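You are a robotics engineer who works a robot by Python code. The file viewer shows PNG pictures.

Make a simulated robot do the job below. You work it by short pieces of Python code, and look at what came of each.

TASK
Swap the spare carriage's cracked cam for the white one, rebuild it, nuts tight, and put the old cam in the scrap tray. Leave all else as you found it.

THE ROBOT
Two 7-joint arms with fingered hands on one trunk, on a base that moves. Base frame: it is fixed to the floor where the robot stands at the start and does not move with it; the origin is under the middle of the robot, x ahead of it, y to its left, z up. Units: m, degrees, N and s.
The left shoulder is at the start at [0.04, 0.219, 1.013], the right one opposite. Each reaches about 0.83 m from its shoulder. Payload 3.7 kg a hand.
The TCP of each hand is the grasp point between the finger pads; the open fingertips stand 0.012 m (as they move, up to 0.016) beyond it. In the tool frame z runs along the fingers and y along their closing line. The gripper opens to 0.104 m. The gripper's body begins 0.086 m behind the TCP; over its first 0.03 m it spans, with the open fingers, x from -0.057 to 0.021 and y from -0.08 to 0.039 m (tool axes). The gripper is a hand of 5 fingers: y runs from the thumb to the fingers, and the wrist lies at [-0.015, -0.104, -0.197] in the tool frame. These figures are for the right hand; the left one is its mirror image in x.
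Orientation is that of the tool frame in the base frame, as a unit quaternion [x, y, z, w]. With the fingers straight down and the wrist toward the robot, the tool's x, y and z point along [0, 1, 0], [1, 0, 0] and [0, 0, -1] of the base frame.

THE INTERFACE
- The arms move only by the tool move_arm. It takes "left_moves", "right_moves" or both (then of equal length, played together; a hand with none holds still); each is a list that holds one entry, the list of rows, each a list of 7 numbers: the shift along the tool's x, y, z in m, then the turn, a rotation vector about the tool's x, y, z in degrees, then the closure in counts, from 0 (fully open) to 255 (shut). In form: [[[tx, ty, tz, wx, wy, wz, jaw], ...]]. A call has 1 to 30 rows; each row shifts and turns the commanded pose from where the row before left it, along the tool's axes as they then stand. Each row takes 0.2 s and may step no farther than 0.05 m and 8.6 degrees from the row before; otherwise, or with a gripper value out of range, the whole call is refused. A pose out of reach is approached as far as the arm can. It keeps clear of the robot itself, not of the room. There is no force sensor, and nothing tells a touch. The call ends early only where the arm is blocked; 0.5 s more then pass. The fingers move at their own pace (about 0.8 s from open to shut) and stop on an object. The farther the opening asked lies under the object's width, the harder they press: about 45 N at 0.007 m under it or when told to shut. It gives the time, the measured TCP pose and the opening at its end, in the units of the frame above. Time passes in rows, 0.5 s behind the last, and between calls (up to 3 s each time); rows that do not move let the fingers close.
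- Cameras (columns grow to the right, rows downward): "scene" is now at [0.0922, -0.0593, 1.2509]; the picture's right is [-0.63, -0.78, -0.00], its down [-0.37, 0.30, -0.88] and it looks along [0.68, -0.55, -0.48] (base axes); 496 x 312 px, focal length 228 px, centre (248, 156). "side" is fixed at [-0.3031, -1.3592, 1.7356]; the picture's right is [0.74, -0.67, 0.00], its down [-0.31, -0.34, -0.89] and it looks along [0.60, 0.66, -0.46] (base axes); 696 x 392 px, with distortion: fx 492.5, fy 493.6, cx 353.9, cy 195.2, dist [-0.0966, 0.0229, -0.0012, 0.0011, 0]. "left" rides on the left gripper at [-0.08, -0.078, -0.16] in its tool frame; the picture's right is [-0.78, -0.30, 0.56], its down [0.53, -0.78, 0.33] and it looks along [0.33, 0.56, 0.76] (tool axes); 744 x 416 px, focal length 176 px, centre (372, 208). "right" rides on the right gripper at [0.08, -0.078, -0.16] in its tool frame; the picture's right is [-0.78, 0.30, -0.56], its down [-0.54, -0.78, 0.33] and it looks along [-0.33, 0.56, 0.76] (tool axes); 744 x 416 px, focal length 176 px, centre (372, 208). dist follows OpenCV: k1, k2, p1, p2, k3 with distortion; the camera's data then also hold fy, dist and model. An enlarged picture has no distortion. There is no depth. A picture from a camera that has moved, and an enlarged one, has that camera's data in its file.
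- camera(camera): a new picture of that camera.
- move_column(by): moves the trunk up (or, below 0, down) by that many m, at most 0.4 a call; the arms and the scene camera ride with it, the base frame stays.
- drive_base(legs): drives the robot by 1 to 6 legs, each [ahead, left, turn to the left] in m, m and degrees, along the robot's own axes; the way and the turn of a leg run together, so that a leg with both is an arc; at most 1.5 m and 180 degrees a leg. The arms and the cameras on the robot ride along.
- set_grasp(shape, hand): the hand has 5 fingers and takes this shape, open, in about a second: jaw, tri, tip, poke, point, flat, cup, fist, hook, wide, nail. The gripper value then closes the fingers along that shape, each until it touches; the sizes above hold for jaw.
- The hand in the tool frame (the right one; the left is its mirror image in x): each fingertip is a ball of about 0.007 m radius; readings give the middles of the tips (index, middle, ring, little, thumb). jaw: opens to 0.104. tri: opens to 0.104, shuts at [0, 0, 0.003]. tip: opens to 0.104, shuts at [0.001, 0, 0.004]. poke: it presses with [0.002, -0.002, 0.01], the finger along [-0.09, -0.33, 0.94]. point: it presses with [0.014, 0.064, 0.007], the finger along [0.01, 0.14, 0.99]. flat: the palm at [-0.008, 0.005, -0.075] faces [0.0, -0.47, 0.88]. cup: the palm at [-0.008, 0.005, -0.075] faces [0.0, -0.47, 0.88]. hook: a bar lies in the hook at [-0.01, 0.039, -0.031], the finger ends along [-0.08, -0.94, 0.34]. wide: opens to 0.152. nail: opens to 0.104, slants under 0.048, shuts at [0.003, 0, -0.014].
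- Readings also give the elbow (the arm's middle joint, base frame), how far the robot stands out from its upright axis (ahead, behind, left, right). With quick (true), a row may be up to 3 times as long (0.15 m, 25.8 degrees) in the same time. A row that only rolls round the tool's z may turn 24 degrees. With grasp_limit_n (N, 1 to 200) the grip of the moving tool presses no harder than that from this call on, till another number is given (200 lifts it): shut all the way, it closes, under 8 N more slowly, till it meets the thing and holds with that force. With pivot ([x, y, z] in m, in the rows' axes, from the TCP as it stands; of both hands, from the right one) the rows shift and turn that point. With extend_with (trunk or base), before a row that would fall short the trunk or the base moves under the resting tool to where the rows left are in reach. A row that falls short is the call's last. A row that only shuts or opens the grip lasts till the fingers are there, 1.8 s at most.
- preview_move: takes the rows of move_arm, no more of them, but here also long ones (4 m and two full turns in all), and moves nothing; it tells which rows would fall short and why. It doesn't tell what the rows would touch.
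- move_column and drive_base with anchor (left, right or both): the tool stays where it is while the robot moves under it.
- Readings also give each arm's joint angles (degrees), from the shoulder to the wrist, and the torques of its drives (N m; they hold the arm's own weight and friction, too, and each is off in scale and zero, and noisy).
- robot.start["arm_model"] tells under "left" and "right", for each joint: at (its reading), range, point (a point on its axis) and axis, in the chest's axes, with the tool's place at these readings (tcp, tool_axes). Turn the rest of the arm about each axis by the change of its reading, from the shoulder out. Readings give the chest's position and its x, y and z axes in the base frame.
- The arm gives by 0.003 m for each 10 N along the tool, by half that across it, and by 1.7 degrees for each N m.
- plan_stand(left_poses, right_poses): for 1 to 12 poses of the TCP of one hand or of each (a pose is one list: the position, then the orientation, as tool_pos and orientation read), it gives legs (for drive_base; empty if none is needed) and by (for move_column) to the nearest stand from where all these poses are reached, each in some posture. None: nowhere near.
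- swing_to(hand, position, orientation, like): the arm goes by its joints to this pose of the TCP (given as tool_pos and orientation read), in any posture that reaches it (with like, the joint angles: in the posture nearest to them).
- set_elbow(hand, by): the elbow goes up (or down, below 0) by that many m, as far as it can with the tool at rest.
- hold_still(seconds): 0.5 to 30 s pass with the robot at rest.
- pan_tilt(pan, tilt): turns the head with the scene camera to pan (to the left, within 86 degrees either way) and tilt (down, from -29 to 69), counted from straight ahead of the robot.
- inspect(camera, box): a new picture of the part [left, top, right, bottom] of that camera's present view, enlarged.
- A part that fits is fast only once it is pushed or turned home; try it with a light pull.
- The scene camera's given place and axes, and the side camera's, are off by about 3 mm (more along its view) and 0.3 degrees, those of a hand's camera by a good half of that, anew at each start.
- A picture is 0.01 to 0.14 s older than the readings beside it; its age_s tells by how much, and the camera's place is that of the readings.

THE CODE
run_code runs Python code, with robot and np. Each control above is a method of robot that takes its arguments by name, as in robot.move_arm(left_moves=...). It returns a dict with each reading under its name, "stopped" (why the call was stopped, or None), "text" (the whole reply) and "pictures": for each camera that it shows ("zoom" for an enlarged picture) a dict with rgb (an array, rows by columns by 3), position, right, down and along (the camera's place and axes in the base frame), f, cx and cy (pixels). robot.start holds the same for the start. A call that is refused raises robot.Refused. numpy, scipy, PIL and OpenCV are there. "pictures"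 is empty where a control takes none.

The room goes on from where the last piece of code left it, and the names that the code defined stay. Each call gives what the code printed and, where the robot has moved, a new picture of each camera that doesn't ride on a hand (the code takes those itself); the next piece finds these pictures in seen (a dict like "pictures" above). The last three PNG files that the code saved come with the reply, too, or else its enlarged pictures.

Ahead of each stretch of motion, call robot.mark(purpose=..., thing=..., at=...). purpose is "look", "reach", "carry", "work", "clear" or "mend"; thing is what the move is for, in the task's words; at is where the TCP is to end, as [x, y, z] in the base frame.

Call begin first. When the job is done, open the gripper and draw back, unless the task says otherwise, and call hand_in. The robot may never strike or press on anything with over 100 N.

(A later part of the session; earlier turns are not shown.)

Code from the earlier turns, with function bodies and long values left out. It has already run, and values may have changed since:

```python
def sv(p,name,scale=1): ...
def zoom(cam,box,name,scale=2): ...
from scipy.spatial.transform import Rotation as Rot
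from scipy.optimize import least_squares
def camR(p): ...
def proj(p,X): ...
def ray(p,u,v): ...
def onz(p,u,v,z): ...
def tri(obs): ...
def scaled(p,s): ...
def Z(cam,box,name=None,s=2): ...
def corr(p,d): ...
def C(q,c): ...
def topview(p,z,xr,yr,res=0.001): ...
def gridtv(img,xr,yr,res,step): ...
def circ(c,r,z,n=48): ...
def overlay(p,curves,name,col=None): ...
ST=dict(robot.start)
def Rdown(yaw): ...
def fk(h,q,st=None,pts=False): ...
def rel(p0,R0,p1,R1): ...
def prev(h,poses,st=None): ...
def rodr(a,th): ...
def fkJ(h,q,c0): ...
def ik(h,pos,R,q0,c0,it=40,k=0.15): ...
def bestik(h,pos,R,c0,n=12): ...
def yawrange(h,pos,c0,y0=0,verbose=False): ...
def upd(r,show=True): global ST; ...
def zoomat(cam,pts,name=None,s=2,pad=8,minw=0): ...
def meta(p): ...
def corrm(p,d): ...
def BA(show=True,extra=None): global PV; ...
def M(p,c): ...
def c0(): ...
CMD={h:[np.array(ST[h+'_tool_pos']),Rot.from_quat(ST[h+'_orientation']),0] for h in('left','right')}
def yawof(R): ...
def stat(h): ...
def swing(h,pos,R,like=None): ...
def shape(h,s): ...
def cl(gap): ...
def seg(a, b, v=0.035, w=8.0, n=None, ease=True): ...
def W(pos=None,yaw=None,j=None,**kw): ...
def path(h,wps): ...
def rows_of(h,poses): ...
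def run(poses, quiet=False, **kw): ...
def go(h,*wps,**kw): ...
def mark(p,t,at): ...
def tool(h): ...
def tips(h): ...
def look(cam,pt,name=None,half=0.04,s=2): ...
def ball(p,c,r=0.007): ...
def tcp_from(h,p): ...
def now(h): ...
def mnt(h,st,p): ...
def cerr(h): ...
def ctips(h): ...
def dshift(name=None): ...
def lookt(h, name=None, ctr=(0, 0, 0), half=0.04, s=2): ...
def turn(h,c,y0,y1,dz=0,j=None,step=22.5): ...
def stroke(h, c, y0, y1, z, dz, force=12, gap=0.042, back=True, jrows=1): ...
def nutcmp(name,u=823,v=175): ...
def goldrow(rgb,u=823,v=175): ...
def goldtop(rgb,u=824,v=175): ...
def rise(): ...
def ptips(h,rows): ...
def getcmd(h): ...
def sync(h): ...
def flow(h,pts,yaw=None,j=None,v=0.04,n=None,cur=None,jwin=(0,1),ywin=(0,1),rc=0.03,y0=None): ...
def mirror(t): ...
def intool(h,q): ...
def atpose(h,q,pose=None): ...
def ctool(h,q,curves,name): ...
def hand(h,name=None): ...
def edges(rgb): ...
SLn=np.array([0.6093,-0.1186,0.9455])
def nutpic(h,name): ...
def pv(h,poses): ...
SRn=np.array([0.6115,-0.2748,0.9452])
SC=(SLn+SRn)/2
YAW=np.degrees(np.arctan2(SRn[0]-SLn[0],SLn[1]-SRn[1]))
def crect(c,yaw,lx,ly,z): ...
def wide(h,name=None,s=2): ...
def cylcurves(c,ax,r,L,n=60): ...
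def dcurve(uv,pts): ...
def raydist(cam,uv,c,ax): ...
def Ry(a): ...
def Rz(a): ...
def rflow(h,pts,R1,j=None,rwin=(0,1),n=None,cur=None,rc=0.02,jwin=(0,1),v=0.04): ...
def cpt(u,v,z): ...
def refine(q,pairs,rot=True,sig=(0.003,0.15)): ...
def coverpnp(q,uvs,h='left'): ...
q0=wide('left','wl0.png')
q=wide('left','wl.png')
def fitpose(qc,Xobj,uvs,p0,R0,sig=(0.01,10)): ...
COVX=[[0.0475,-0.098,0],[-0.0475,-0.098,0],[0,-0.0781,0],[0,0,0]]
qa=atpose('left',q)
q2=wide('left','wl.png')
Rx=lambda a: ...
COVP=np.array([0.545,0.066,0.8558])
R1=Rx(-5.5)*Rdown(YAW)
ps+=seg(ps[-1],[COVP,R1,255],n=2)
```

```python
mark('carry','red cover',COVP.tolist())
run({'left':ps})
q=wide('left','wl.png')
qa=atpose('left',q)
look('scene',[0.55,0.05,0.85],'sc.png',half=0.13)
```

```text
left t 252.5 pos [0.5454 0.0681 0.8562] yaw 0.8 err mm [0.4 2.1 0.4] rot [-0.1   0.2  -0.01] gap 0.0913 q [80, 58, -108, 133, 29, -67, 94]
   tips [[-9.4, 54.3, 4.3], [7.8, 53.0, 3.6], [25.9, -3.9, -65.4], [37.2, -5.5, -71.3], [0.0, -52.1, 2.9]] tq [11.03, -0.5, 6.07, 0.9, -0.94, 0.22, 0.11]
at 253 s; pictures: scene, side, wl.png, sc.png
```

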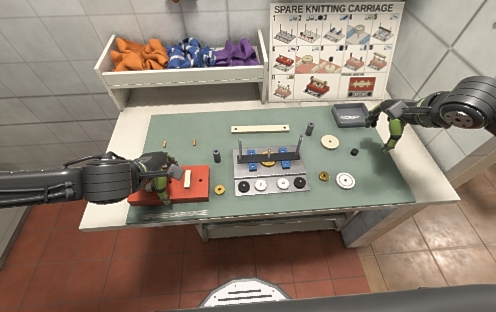

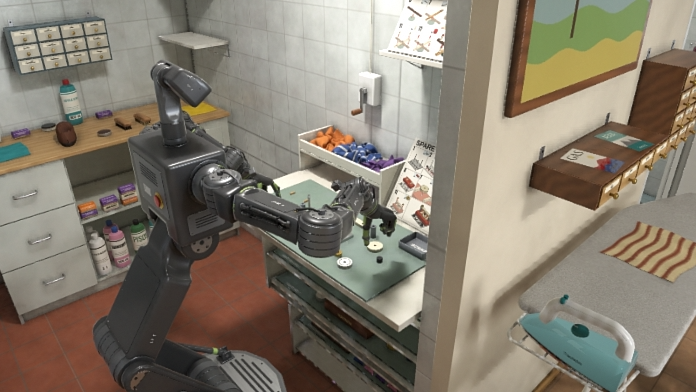

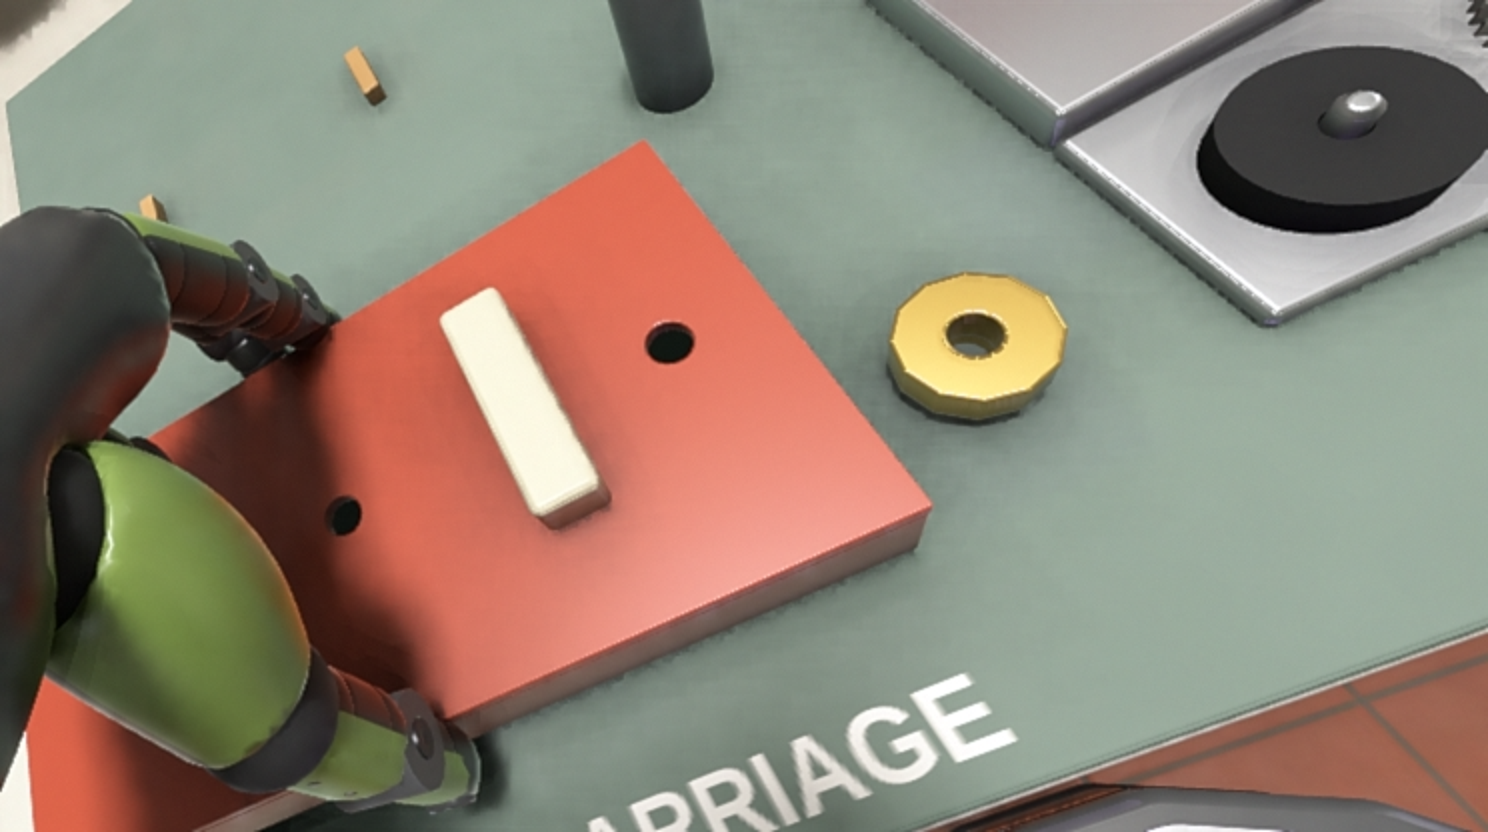

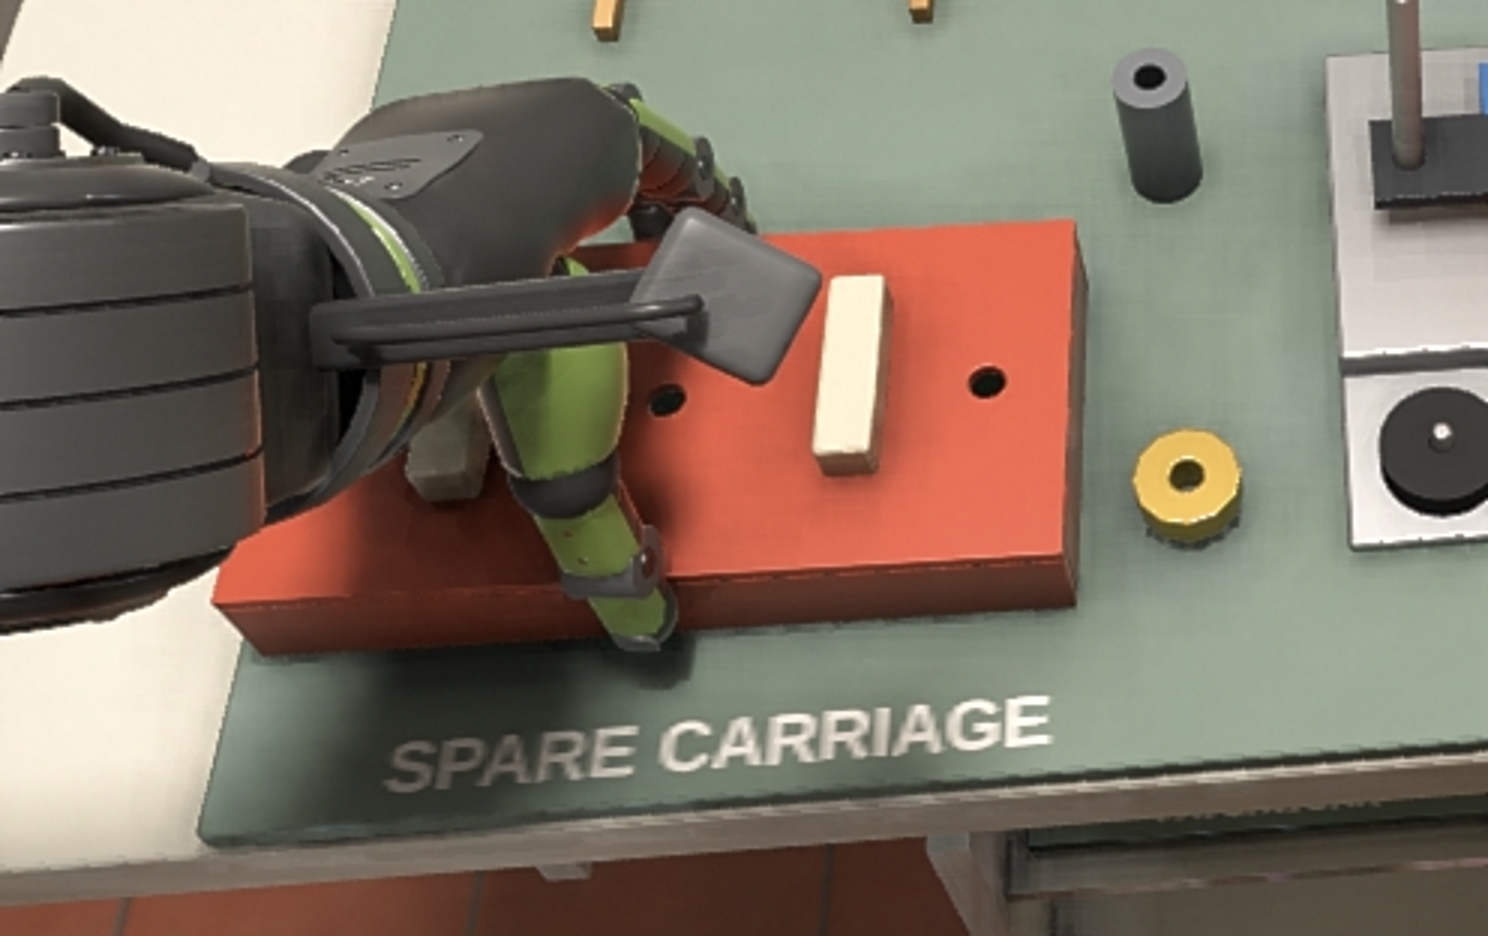

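```python
qa=atpose('left',q)
COVPOSE=fitpose(qa,COVX,[(645,140),(931,507),(669,342),(343,515)],CMD['left'][0]+[0,0,0.004],Rz(YAW))
s1=look('scene',[0.61,-0.197,0.87],'sc.png',half=0.10)
s2=look('side',[0.61,-0.197,0.87],'sd.png',half=0.11)
s3=look('scene',[0.61,-0.197,0.855],'sc2.png',half=0.04)
INNER0=(s1,s2,s3)
```

```text
fit pos [0.5465 0.0665 0.8602] d mm [1.5 0.5 0.4] rot [ 0.44  0.25 -0.99] res [ 0.5 -0.7 -0.2 -1.   0.1  1.7 -0.4  0.1]
at 253 s; pictures: sc.png, sd.png, sc2.png
```

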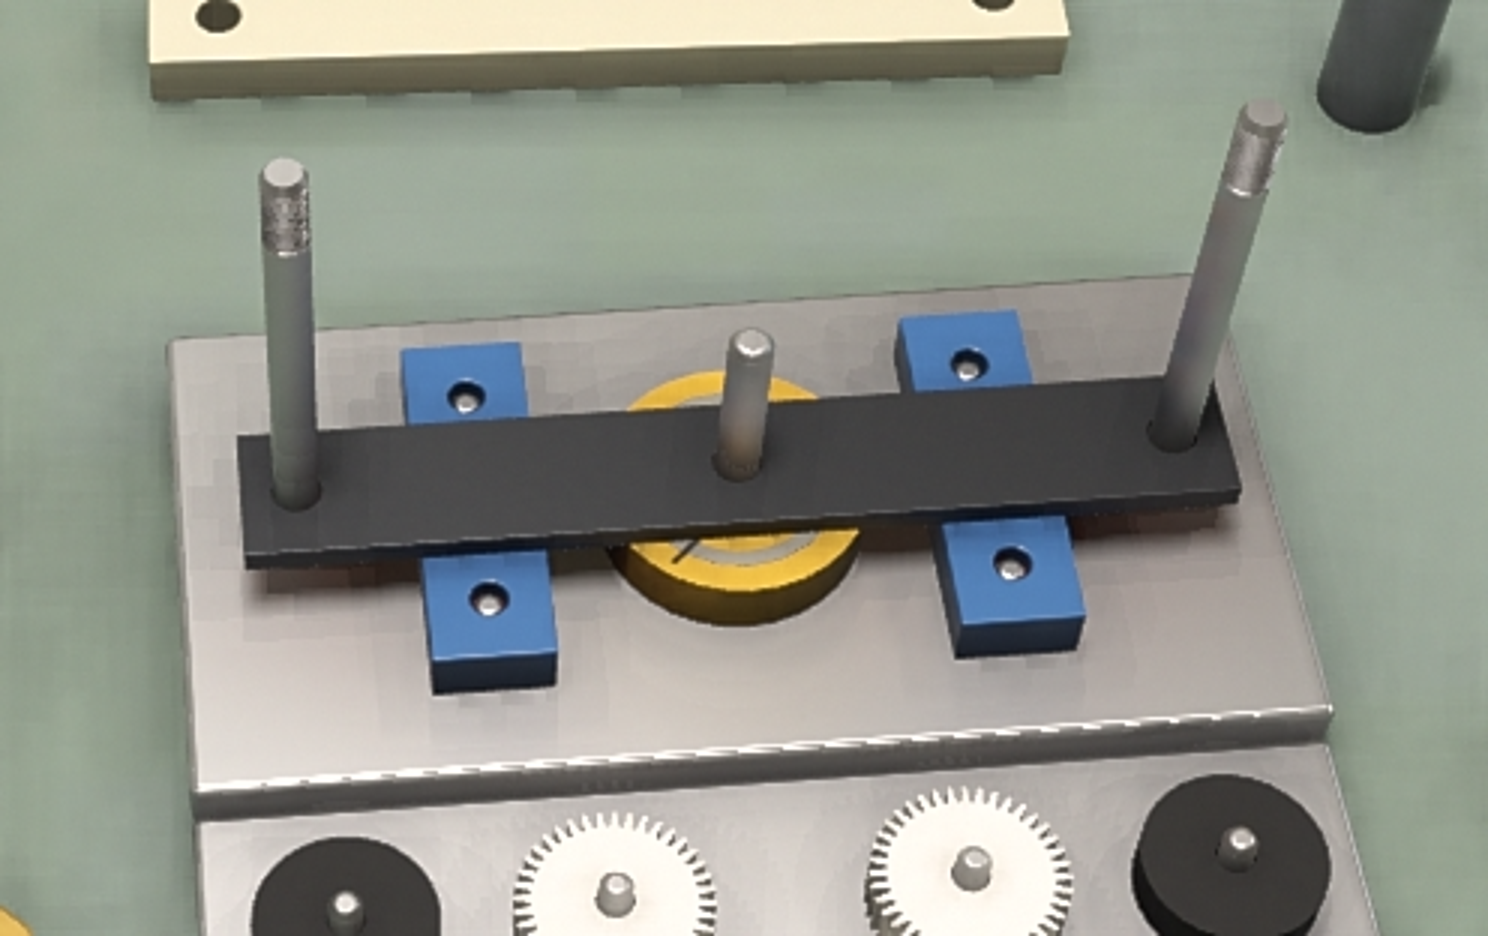

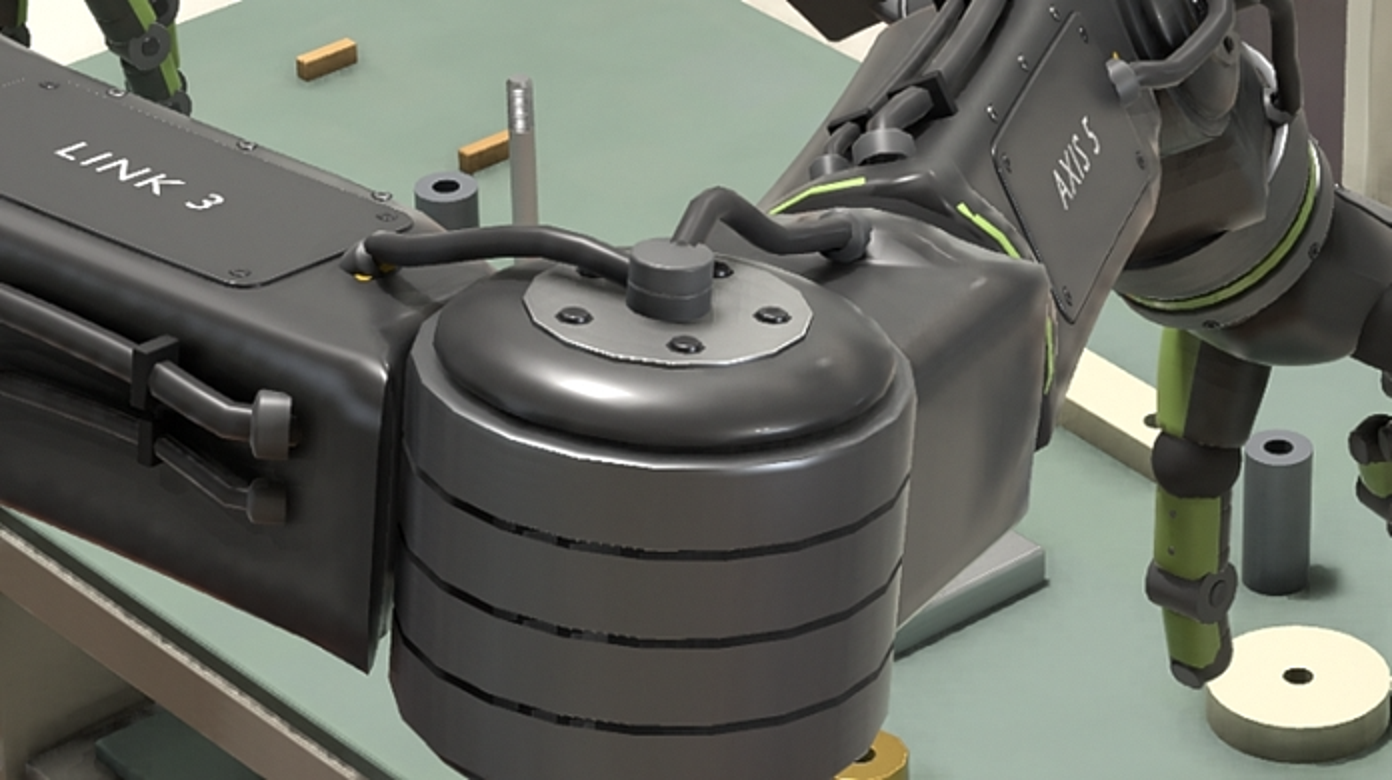

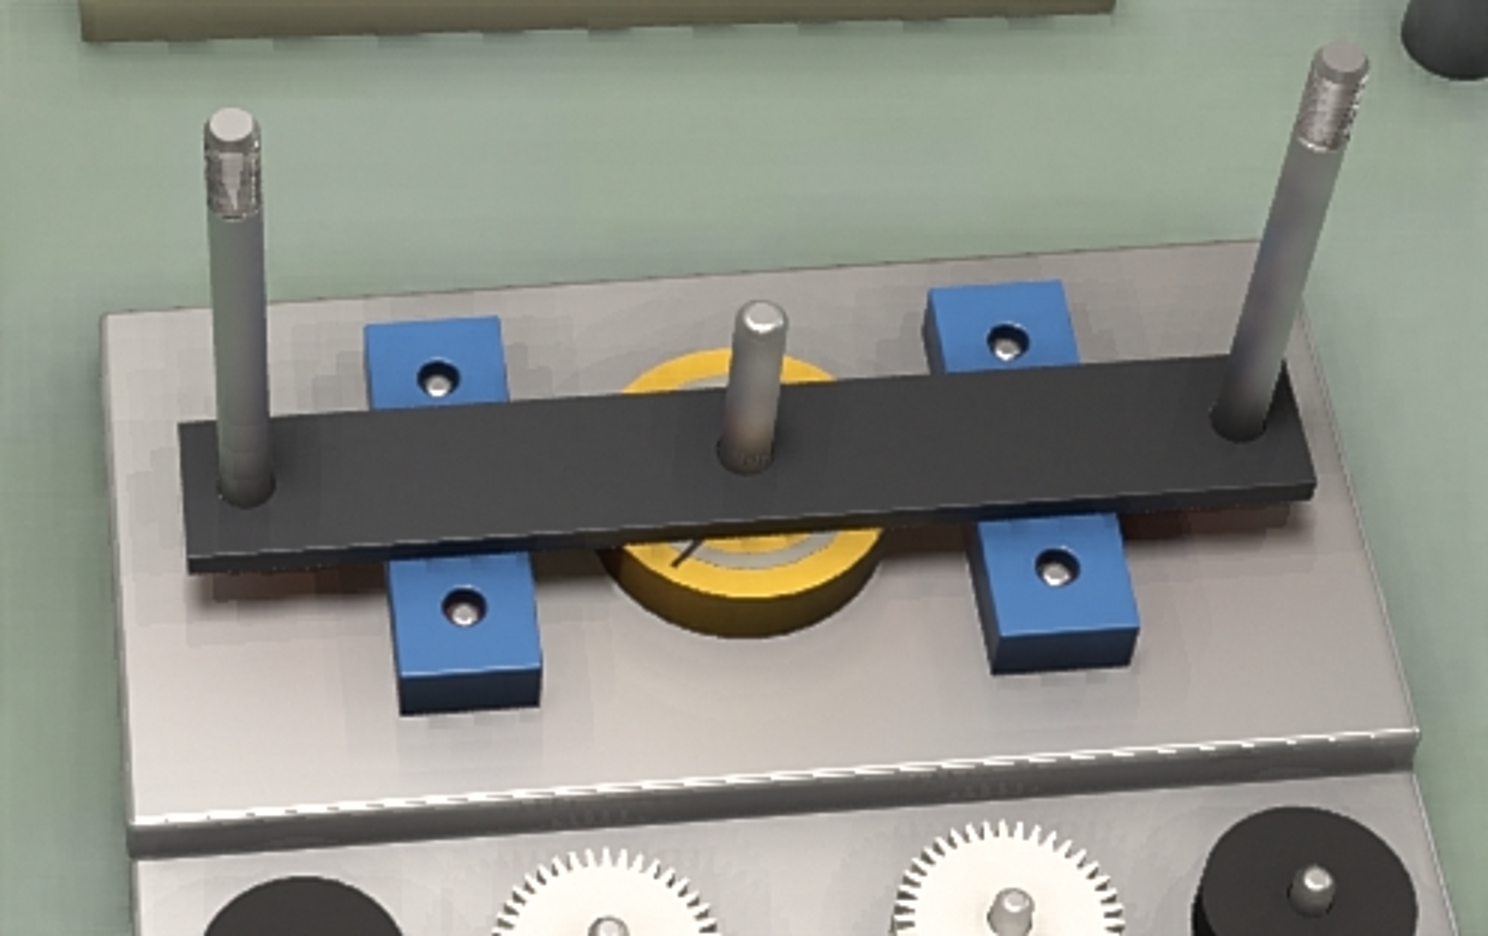

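```python
s3r=refine(s3,[(np.array(SLn),(231,126)),(np.array(SRn),(1341,61)),(cpt(0,0,0.8944),(761,316))],rot=False,sig=(0.002,0.1))
def zline(qc,uv,xy):
    d=ray(qc,*uv); p=qc['position']; t=((np.array(xy[:2])-p[:2])@d[:2])/(d[:2]@d[:2]); X=p+t*d; return X[2],np.linalg.norm(X[:2]-xy[:2])
def cuv(X): return Rz(-YAW).apply(np.array(X)-[SC[0],SC[1],0])
for uv,xy in [((245,485),SLn),((745,453),SC),((1239,418),SRn)]: print(zline(s3r,uv,np.array(xy)))
zs=np.mean([zline(s3r,uv,np.array(xy))[0] for uv,xy in [((245,485),SLn),((745,453),SC),((1239,418),SRn)]])
cs=[onz(s3r,*uv,zs) for uv in [(179,424),(187,558),(1314,485),(1283,357)]]
print(zs,[np.round(cuv(c),4) for c in cs])
print('strip bottom',zline(s3r,(189,573),cs[1]),zline(s3r,(1312,499),cs[2]))
# cam top
for z in (0.853,0.855,0.857,0.859):
    print(z,np.round(cuv(onz(s3r,750,597,z)),4),np.round(cuv(onz(s3r,740,348,z)),4),'| block',np.round(cuv(onz(s3r,397,676,z)),4),np.round(cuv(onz(s3r,365,326,z)),4),np.round(cuv(onz(s3r,541,667,z)),4))
for z in (0.841,0.843,0.845):
    print(z,np.round(cuv(onz(s3r,745,637,z)),4),np.round(cuv(onz(s3r,401,714,z)),4),'base',np.round(cuv(onz(s3r,131,826,z)),4),np.round(cuv(onz(s3r,103,315,z)),4))
```

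```text
refine [-0.5  0.4 -1.4] [-0.  0. -0.] res px [-0.6  1.7 -0.1 -2.2  0.7  0.5]
(np.float64(0.8599856316505459), np.float64(0.00021712307319268228))
(np.float64(0.8595183654273831), np.float64(1.2440875357293957e-05))
(np.float64(0.860038605287129), np.float64(0.00014849376212882612))
0.8598475341216861 [array([0.0127, 0.0879, 0.8598]), array([-0.0129,  0.0881,  0.8598]), array([-0.0136, -0.0873,  0.8598]), array([ 0.0114, -0.0878,  0.8598])]
strip bottom (np.float64(0.855726307037133), np.float64(0.00015398201501041011)) (np.float64(0.8562556006980662), np.float64(0.00035904887666318226))
0.853 [-0.0226  0.0018  0.853 ] [ 0.0254 -0.0031  0.853 ] | block [-0.0326  0.0574  0.853 ] [0.0349 0.0568 0.853 ] [-0.0327  0.0353  0.853 ]
0.855 [-0.024   0.0021  0.855 ] [ 0.0239 -0.0028  0.855 ] | block [-0.0338  0.0575  0.855 ] [0.0333 0.0569 0.855 ] [-0.034   0.0355  0.855 ]
0.857 [-0.0253  0.0025  0.857 ] [ 0.0224 -0.0024  0.857 ] | block [-0.0351  0.0576  0.857 ] [0.0318 0.057  0.857 ] [-0.0353  0.0358  0.857 ]
0.859 [-0.0266  0.0028  0.859 ] [ 0.0209 -0.0021  0.859 ] | block [-0.0364  0.0577  0.859 ] [0.0303 0.0572 0.859 ] [-0.0366  0.036   0.859 ]
0.841 [-0.0222  0.0017  0.841 ] [-0.0319  0.0567  0.841 ] base [-0.0485  0.0993  0.841 ] [0.05   0.0993 0.841 ]
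0.843 [-0.0235  0.002   0.843 ] [-0.0331  0.0568  0.843 ] base [-0.0497  0.0992  0.843 ] [0.0484 0.0992 0.843 ]
0.845 [-0.0248  0.0023  0.845 ] [-0.0344  0.0569  0.845 ] base [-0.0509  0.0992  0.845 ] [0.0469 0.0992 0.845 ]
at 253 s; pictures: none, as the robot has not moved
```

```python
mark('clear','red cover',[0.547,0.062,0.905])
go('left',W(j=0,n=1),W([0.5452,0.0655,0.875],n=1),W([0.547,0.062,0.905],yaw=YAW,n=1),grasp_limit_n=20)
mark('reach','black strip',[SC[0]-0.001,SC[1]+0.002,0.885])
shape('left','nail'); stat('left')
ps=flow('left',[[0.565,0.0,0.965],[0.600,-0.15,0.972],[SC[0]-0.001,SC[1]+0.002,0.94],[SC[0]-0.001,SC[1]+0.002,0.885]],j=cl(0.040),jwin=(0.1,0.7))
print(np.round([p[0] for p in ps],3)); print(pv('left',ps))
qn=hand('left','hl.png')
look('scene',[0.55,0.05,0.88],'sc.png',half=0.10)
```

```text
left t 254.8 pos [0.5464 0.0623 0.9054] yaw 0.6 err mm [-0.6  0.3  0.4] rot [-0.    0.32 -0.24] gap 0.1038 q [89, 55, -106, 136, 39, -77, 92]
   tips [[-9.0, 58.5, 2.8], [8.0, 58.2, 4.3], [25.3, -6.9, -56.3], [37.3, -8.1, -62.5], [0.0, -60.4, 2.4]] tq [10.0, -0.59, 5.78, -0.29, -0.69, 0.12, 0.07]
left t 255.7 pos [0.5465 0.0625 0.9057] yaw 0.8 err mm [-0.5  0.5  0.7] rot [-0.    0.32  0.  ] gap 0.0966 q [89, 55, -106, 136, 40, -77, 91]
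   tips [[0.0, 57.9, 2.0], [8.9, -2.7, -45.0], [25.3, -6.9, -56.3], [37.3, -8.1, -62.5], [0.0, -60.4, 2.4]] tq [10.69, -0.53, 5.57, 0.68, -0.75, 0.12, 0.05]
[[ 0.55   0.052  0.915]
 [ 0.554  0.036  0.93 ]
 [ 0.56   0.016  0.949]
 [ 0.568 -0.012  0.964]
 [ 0.576 -0.047  0.967]
 [ 0.585 -0.084  0.969]
 [ 0.593 -0.121  0.971]
 [ 0.601 -0.155  0.965]
 [ 0.607 -0.182  0.947]
 [ 0.609 -0.194  0.922]
 [ 0.609 -0.195  0.899]
 [ 0.609 -0.195  0.885]]
True
at 257 s; pictures: scene, side, hl.png, sc.png
```

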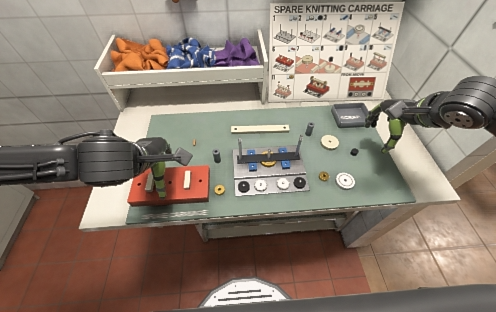

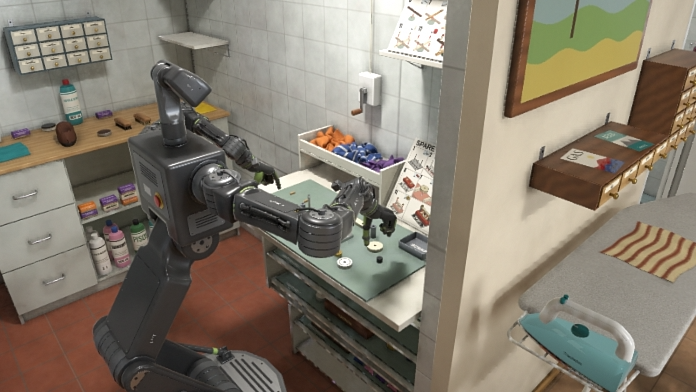

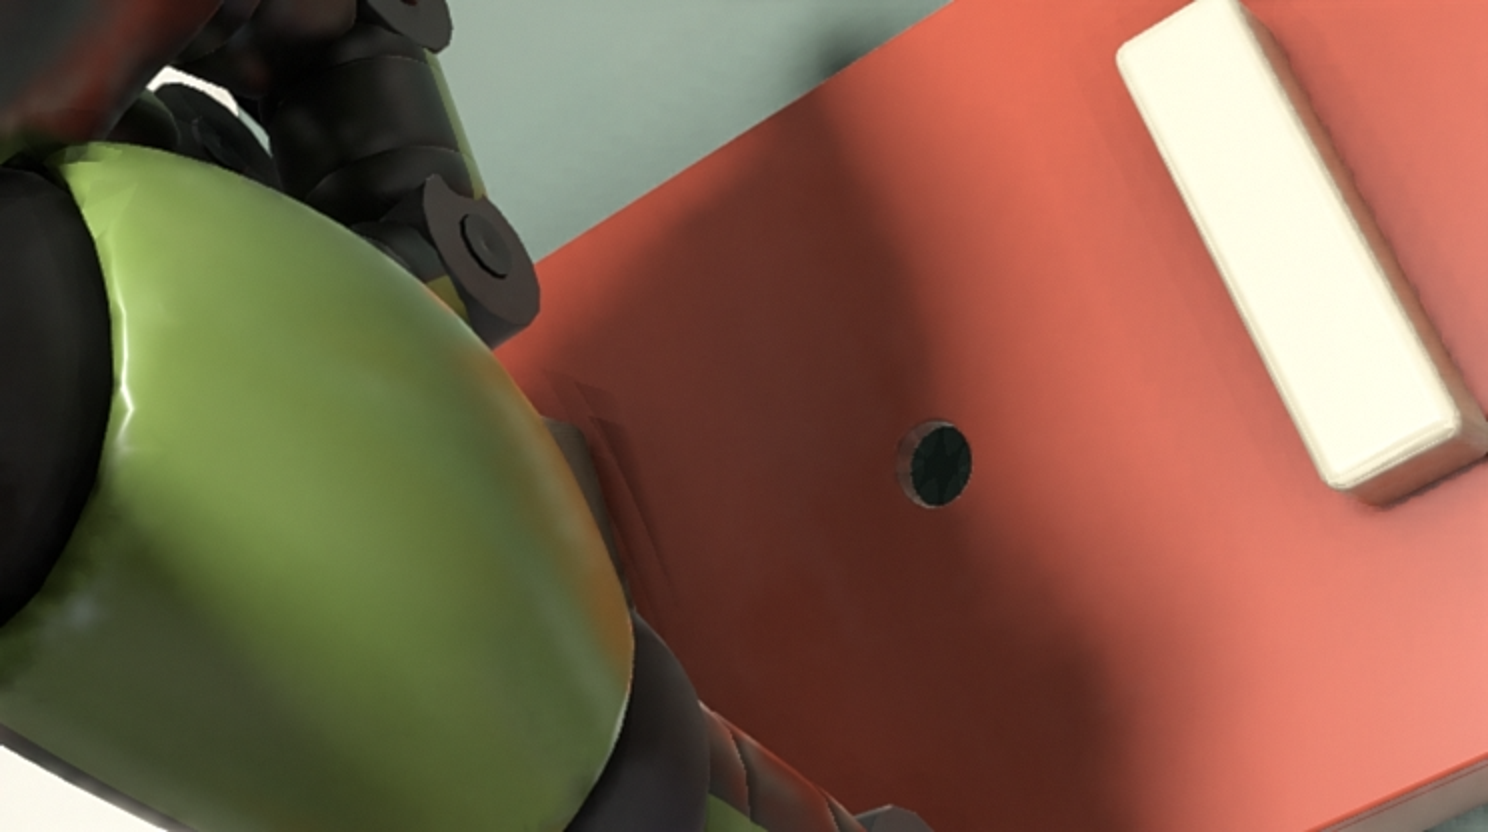

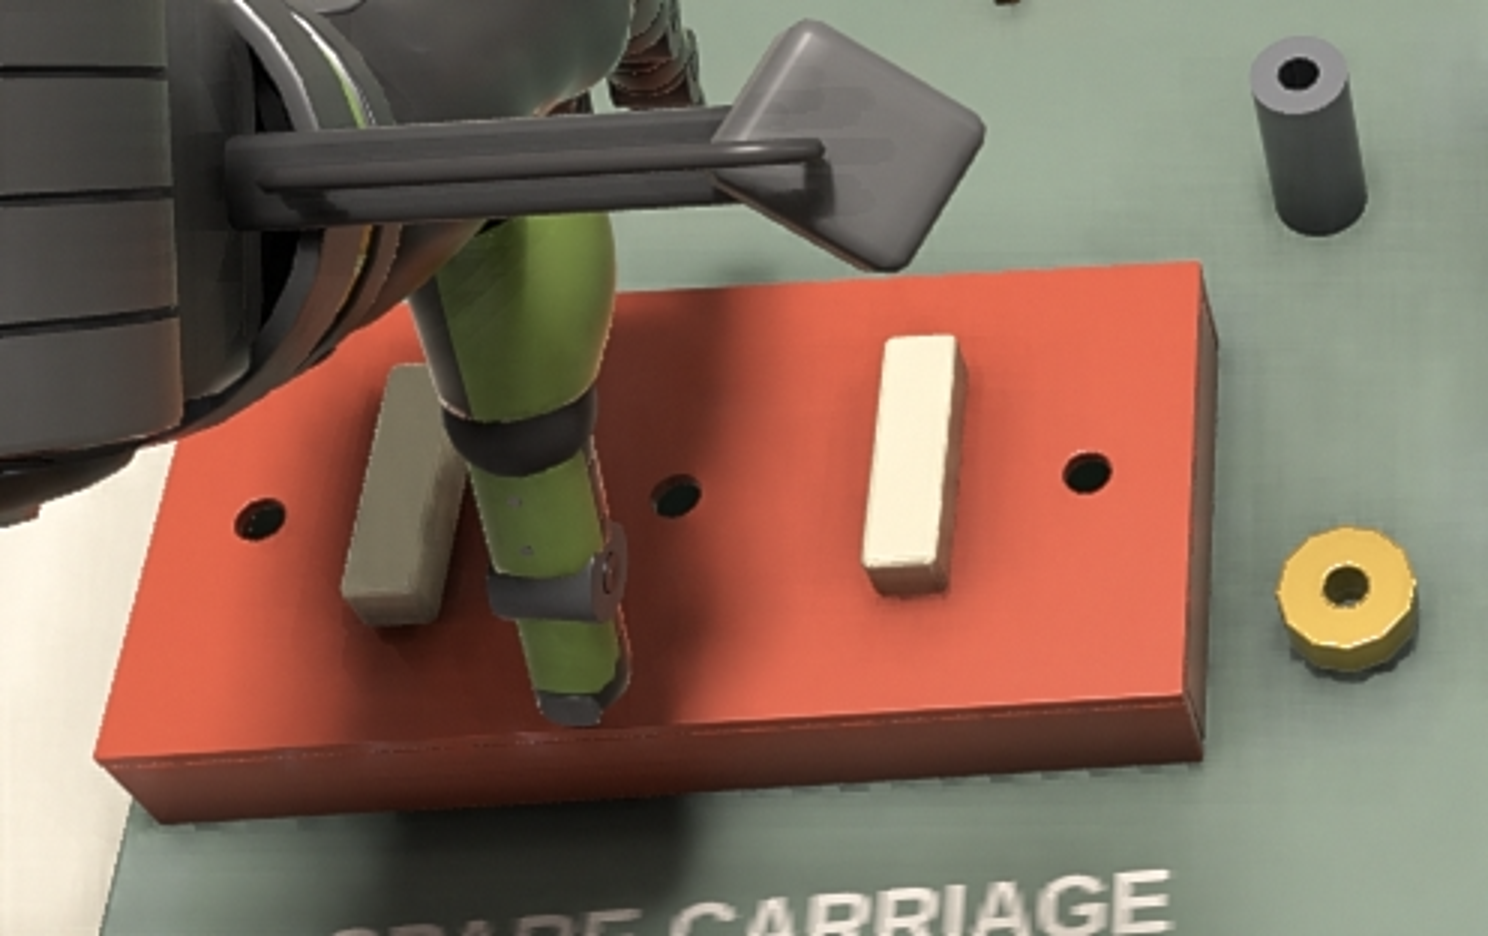

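```python
sync('left')
for g in (0.06,0.048,0.044,0.040,0.035,0.03,0.025,0.02,0.0):
    r=robot.preview_move(left_moves=[[[0,0,0,0,0,0,int(round(cl(g)))]]])
    if g==0.06: print(r['text'])
    import re
    nums=np.array([float(x) for x in re.findall(r'-?\d+\.?\d*(?:e-?\d+)?',r['text'][r['text'].find('[['):])][:15]).reshape(5,3)
    print(g,(CMD['left'][1].inv().apply(nums-CMD['left'][0])*1000).round(1).tolist())
```

```text
left cmd [0.5473 0.0621 0.905 ] diff mm [ 0.26  0.06 -0.02] rot [-0.    0.05 -0.13] rms 0.21
  tips [[0.1, 58.0, 2.1], [9.1, -4.0, -47.1], [25.3, -7.0, -55.1], [37.2, -7.9, -62.2], [-0.2, -60.0, 2.0]]
every row is in reach
left fingertips at the last pose, as now bent (base frame): [[0.605, 0.063, 0.903], [0.543, 0.071, 0.952], [0.54, 0.087, 0.96], [0.539, 0.099, 0.967], [0.487, 0.061, 0.903]]
0.06 [[0.3, 57.7, 1.9], [9.0, -4.2, -47.0], [25.0, -7.0, -55.0], [37.0, -7.9, -62.0], [-0.3, -60.3, 2.0]]
0.048 [[0.3, 57.7, 1.9], [9.0, -4.2, -47.0], [25.0, -7.0, -55.0], [37.0, -7.9, -62.0], [-0.3, -60.3, 2.0]]
0.044 [[0.3, 57.7, 1.9], [9.0, -4.2, -47.0], [25.0, -7.0, -55.0], [37.0, -7.9, -62.0], [-0.3, -60.3, 2.0]]
0.04 [[0.3, 57.7, 1.9], [9.0, -4.2, -47.0], [25.0, -7.0, -55.0], [37.0, -7.9, -62.0], [-0.3, -60.3, 2.0]]
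0.035 [[0.3, 57.7, 1.9], [9.0, -4.2, -47.0], [25.0, -7.0, -55.0], [37.0, -7.9, -62.0], [-0.3, -60.3, 2.0]]
0.03 [[0.3, 57.7, 1.9], [9.0, -4.2, -47.0], [25.0, -7.0, -55.0], [37.0, -7.9, -62.0], [-0.3, -60.3, 2.0]]
0.025 [[0.3, 57.7, 1.9], [9.0, -4.2, -47.0], [25.0, -7.0, -55.0], [37.0, -7.9, -62.0], [-0.3, -60.3, 2.0]]
0.02 [[0.3, 57.7, 1.9], [9.0, -4.2, -47.0], [25.0, -7.0, -55.0], [37.0, -7.9, -62.0], [-0.3, -60.3, 2.0]]
0.0 [[0.3, 57.7, 1.9], [9.0, -4.2, -47.0], [25.0, -7.0, -55.0], [37.0, -7.9, -62.0], [-0.3, -60.3, 2.0]]
at 259 s; pictures: scene, side
```

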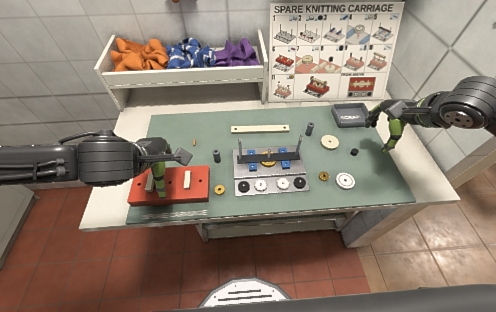

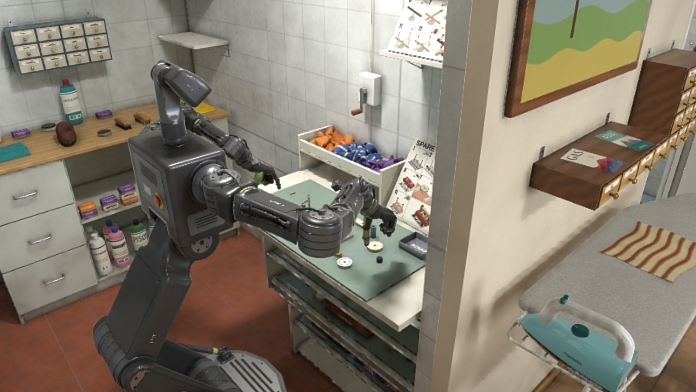

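```python
mark('reach','black strip',[SC[0]-0.001,SC[1]+0.005,0.886])
ps=flow('left',[[0.565,0.0,0.965],[0.600,-0.15,0.975],[SC[0]-0.001,SC[1]+0.005,0.945],[SC[0]-0.001,SC[1]+0.005,0.886]],yaw=YAW,j=cl(0.038),jwin=(0.1,0.7))
run({'left':ps})
q=wide('left','wl.png'); qh=hand('left','hl.png')
s1=look('scene',[0.61,-0.197,0.875],'sc.png',half=0.06)
```

```text
left t 262.2 pos [ 0.6091 -0.1932  0.8851] yaw 0.7 err mm [-0.3 -1.5 -0.9] rot [ 0.16  0.   -0.08] gap 0.0379 q [87, 3, -104, 96, 48, -82, 102]
   tips [[-2.2, 25.7, -13.7], [8.8, -4.1, -47.4], [25.3, -6.9, -56.3], [35.9, -8.2, -62.5], [-1.5, -26.0, -16.2]] tq [15.79, -1.02, 6.72, -0.32, -0.81, -0.17, 0.12]
at 262 s; pictures: scene, side, wl.png, hl.png, sc.png
```

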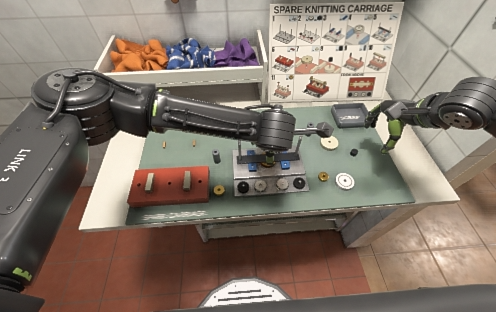

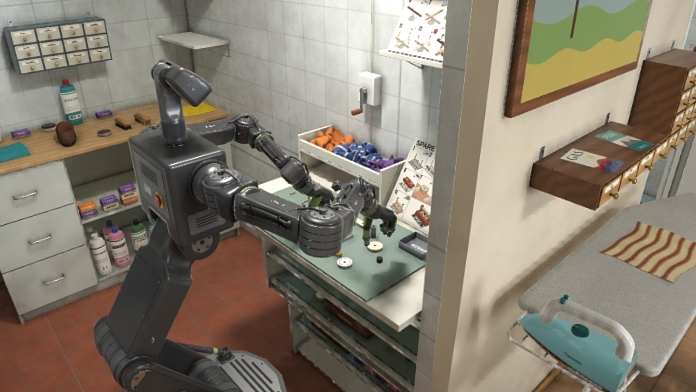

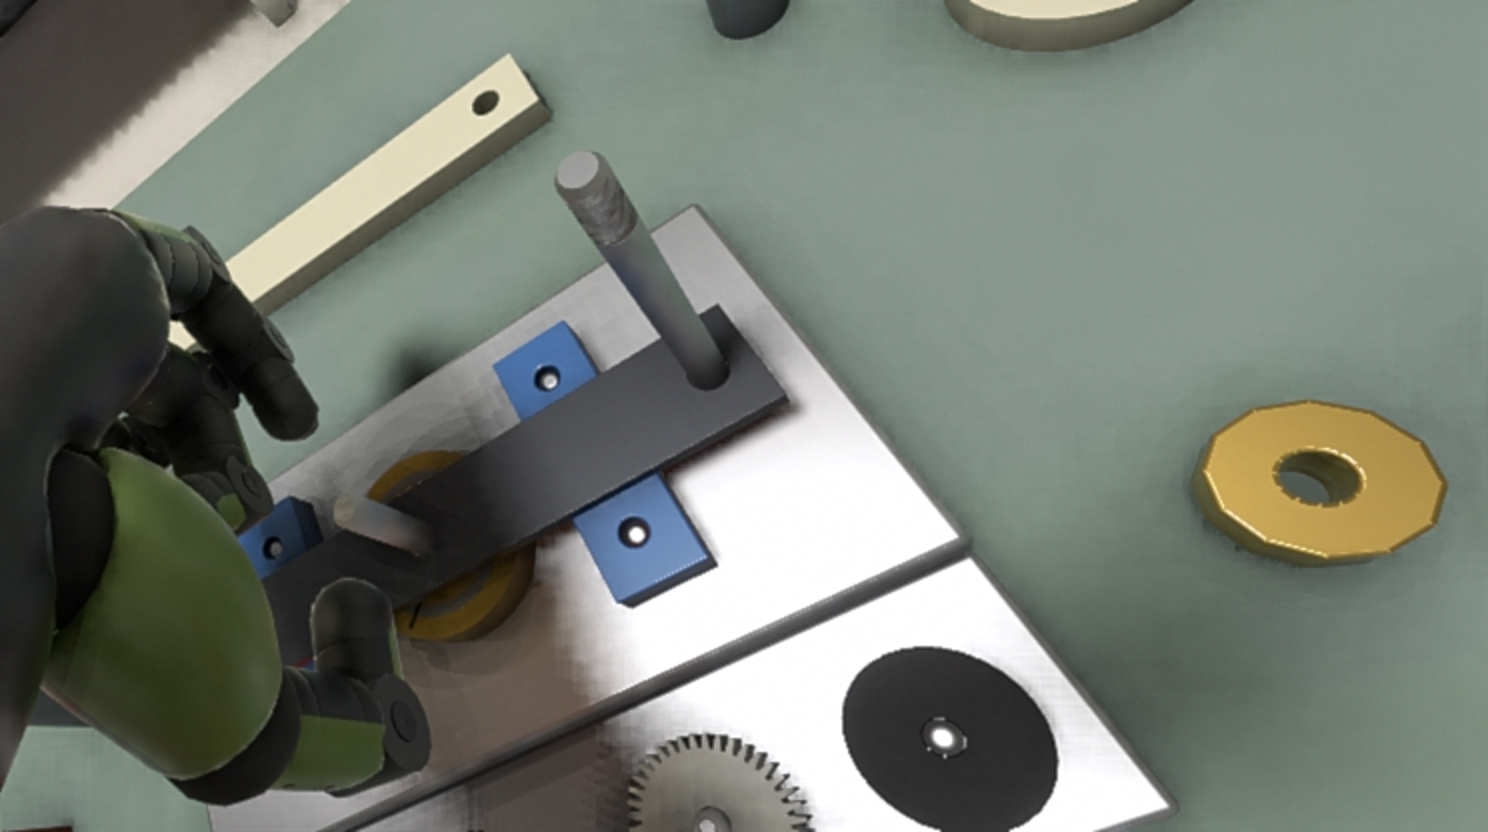

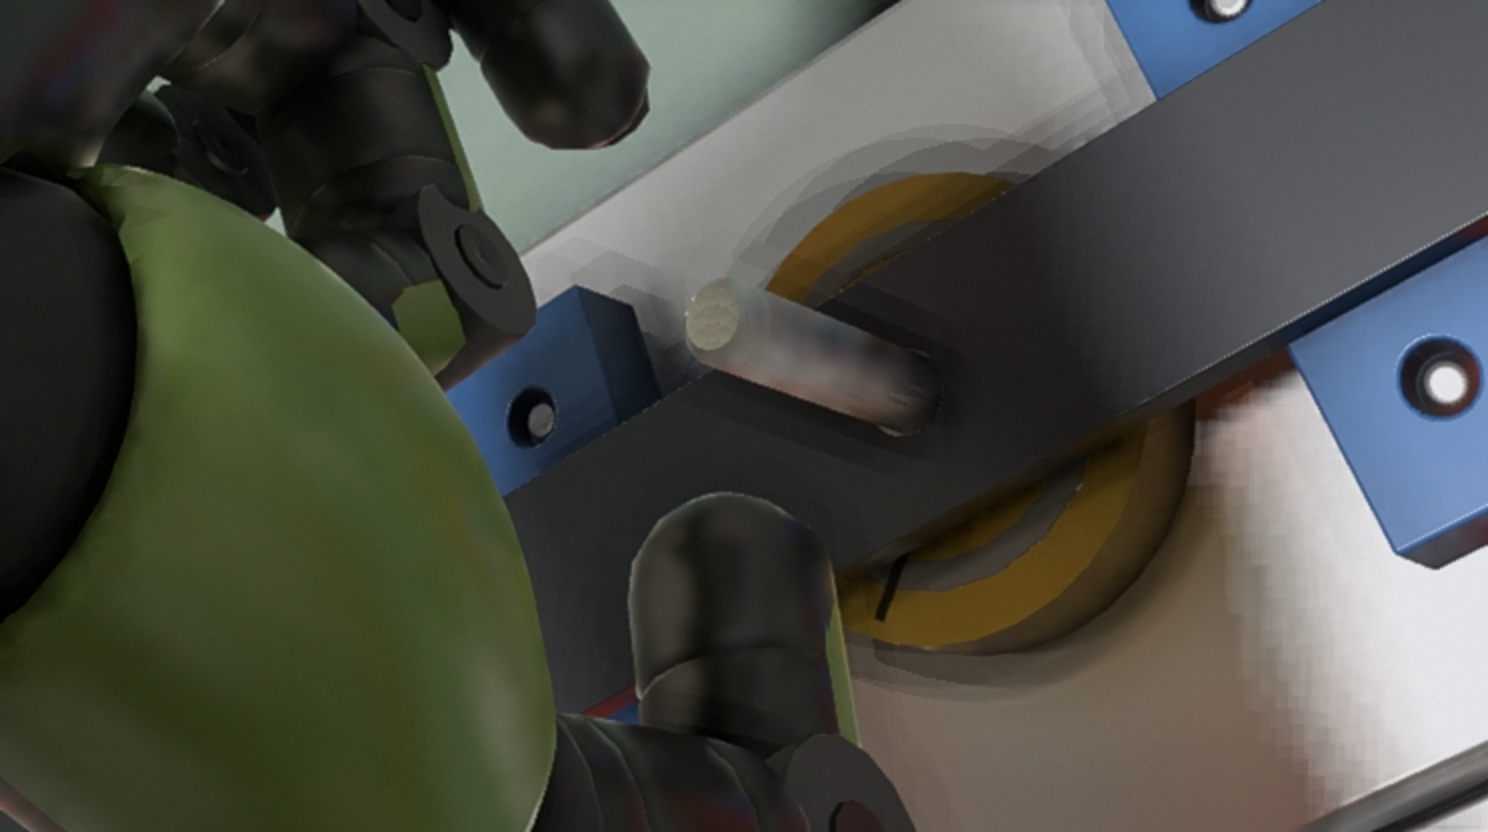

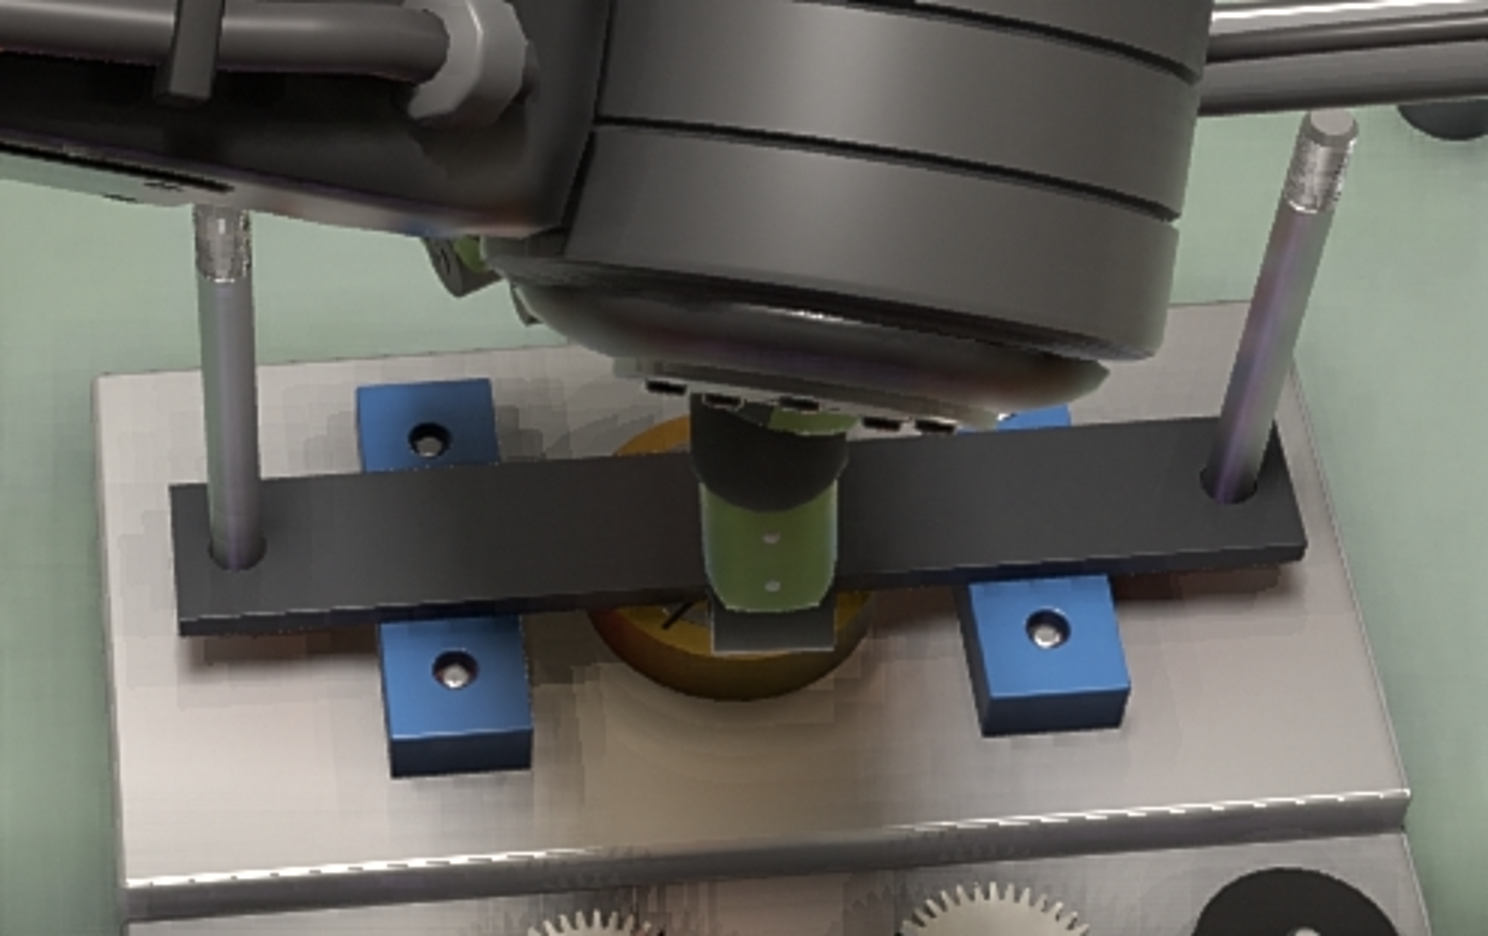

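```python
def innerpnp(q,pairs,h='left'):
    qa=atpose(h,q); qq=refine(qa,pairs); d=qq['position']-qa['position']; print('hand true - cmd (mm)',np.round(d*1000,1),'true',np.round(CMD[h][0]+d,4)); return qq
qq=innerpnp(q,[(np.array(SRn),(578,170)),(np.array([SRn[0],SRn[1],0.860]),(709,372)),(cpt(0,0,0.8944),(346,511)),(cpt(0.012,-0.0878,0.86),(718,305)),(cpt(-0.0132,-0.0875,0.86),(789,399))])
T=np.array(ST['left_fingertips'])
qt=intool('left',qh)
print([k for k in robot.start.keys()])
ctool('left',q,[ball(intool('left',q),t,0.007) if ball.__code__.co_argcount==3 else ball(t,0.007) for t in T[[0,1,4]]],'wl.png')
```

```text
refine [ 2.3 -1.6  0.7] [ 0.07 -0.16  0.07] res px [ 2.   0.6  0.  -0.4 -2.2  0.4  1.8  1.4 -2.5 -2.2]
hand true - cmd (mm) [ 1.  -2.4 -1.3] true [ 0.6104 -0.1941  0.8847]
['stopped', 'text', 't', 'left_tool_pos', 'left_orientation', 'left_finger_gap', 'left_shape', 'left_fingertips', 'left_joint angles', 'left_joint torques', 'left_elbow', 'right_tool_pos', 'right_orientation', 'right_finger_gap', 'right_shape', 'right_fingertips', 'right_joint angles', 'right_joint torques', 'right_elbow', 'trunk travel left (down, up)', 'robot x, y, heading', 'stands out', 'chest position', 'chest axes', 'head pan, tilt', 'pictures', 'arm_model']
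at 262 s; pictures: wl.png
```

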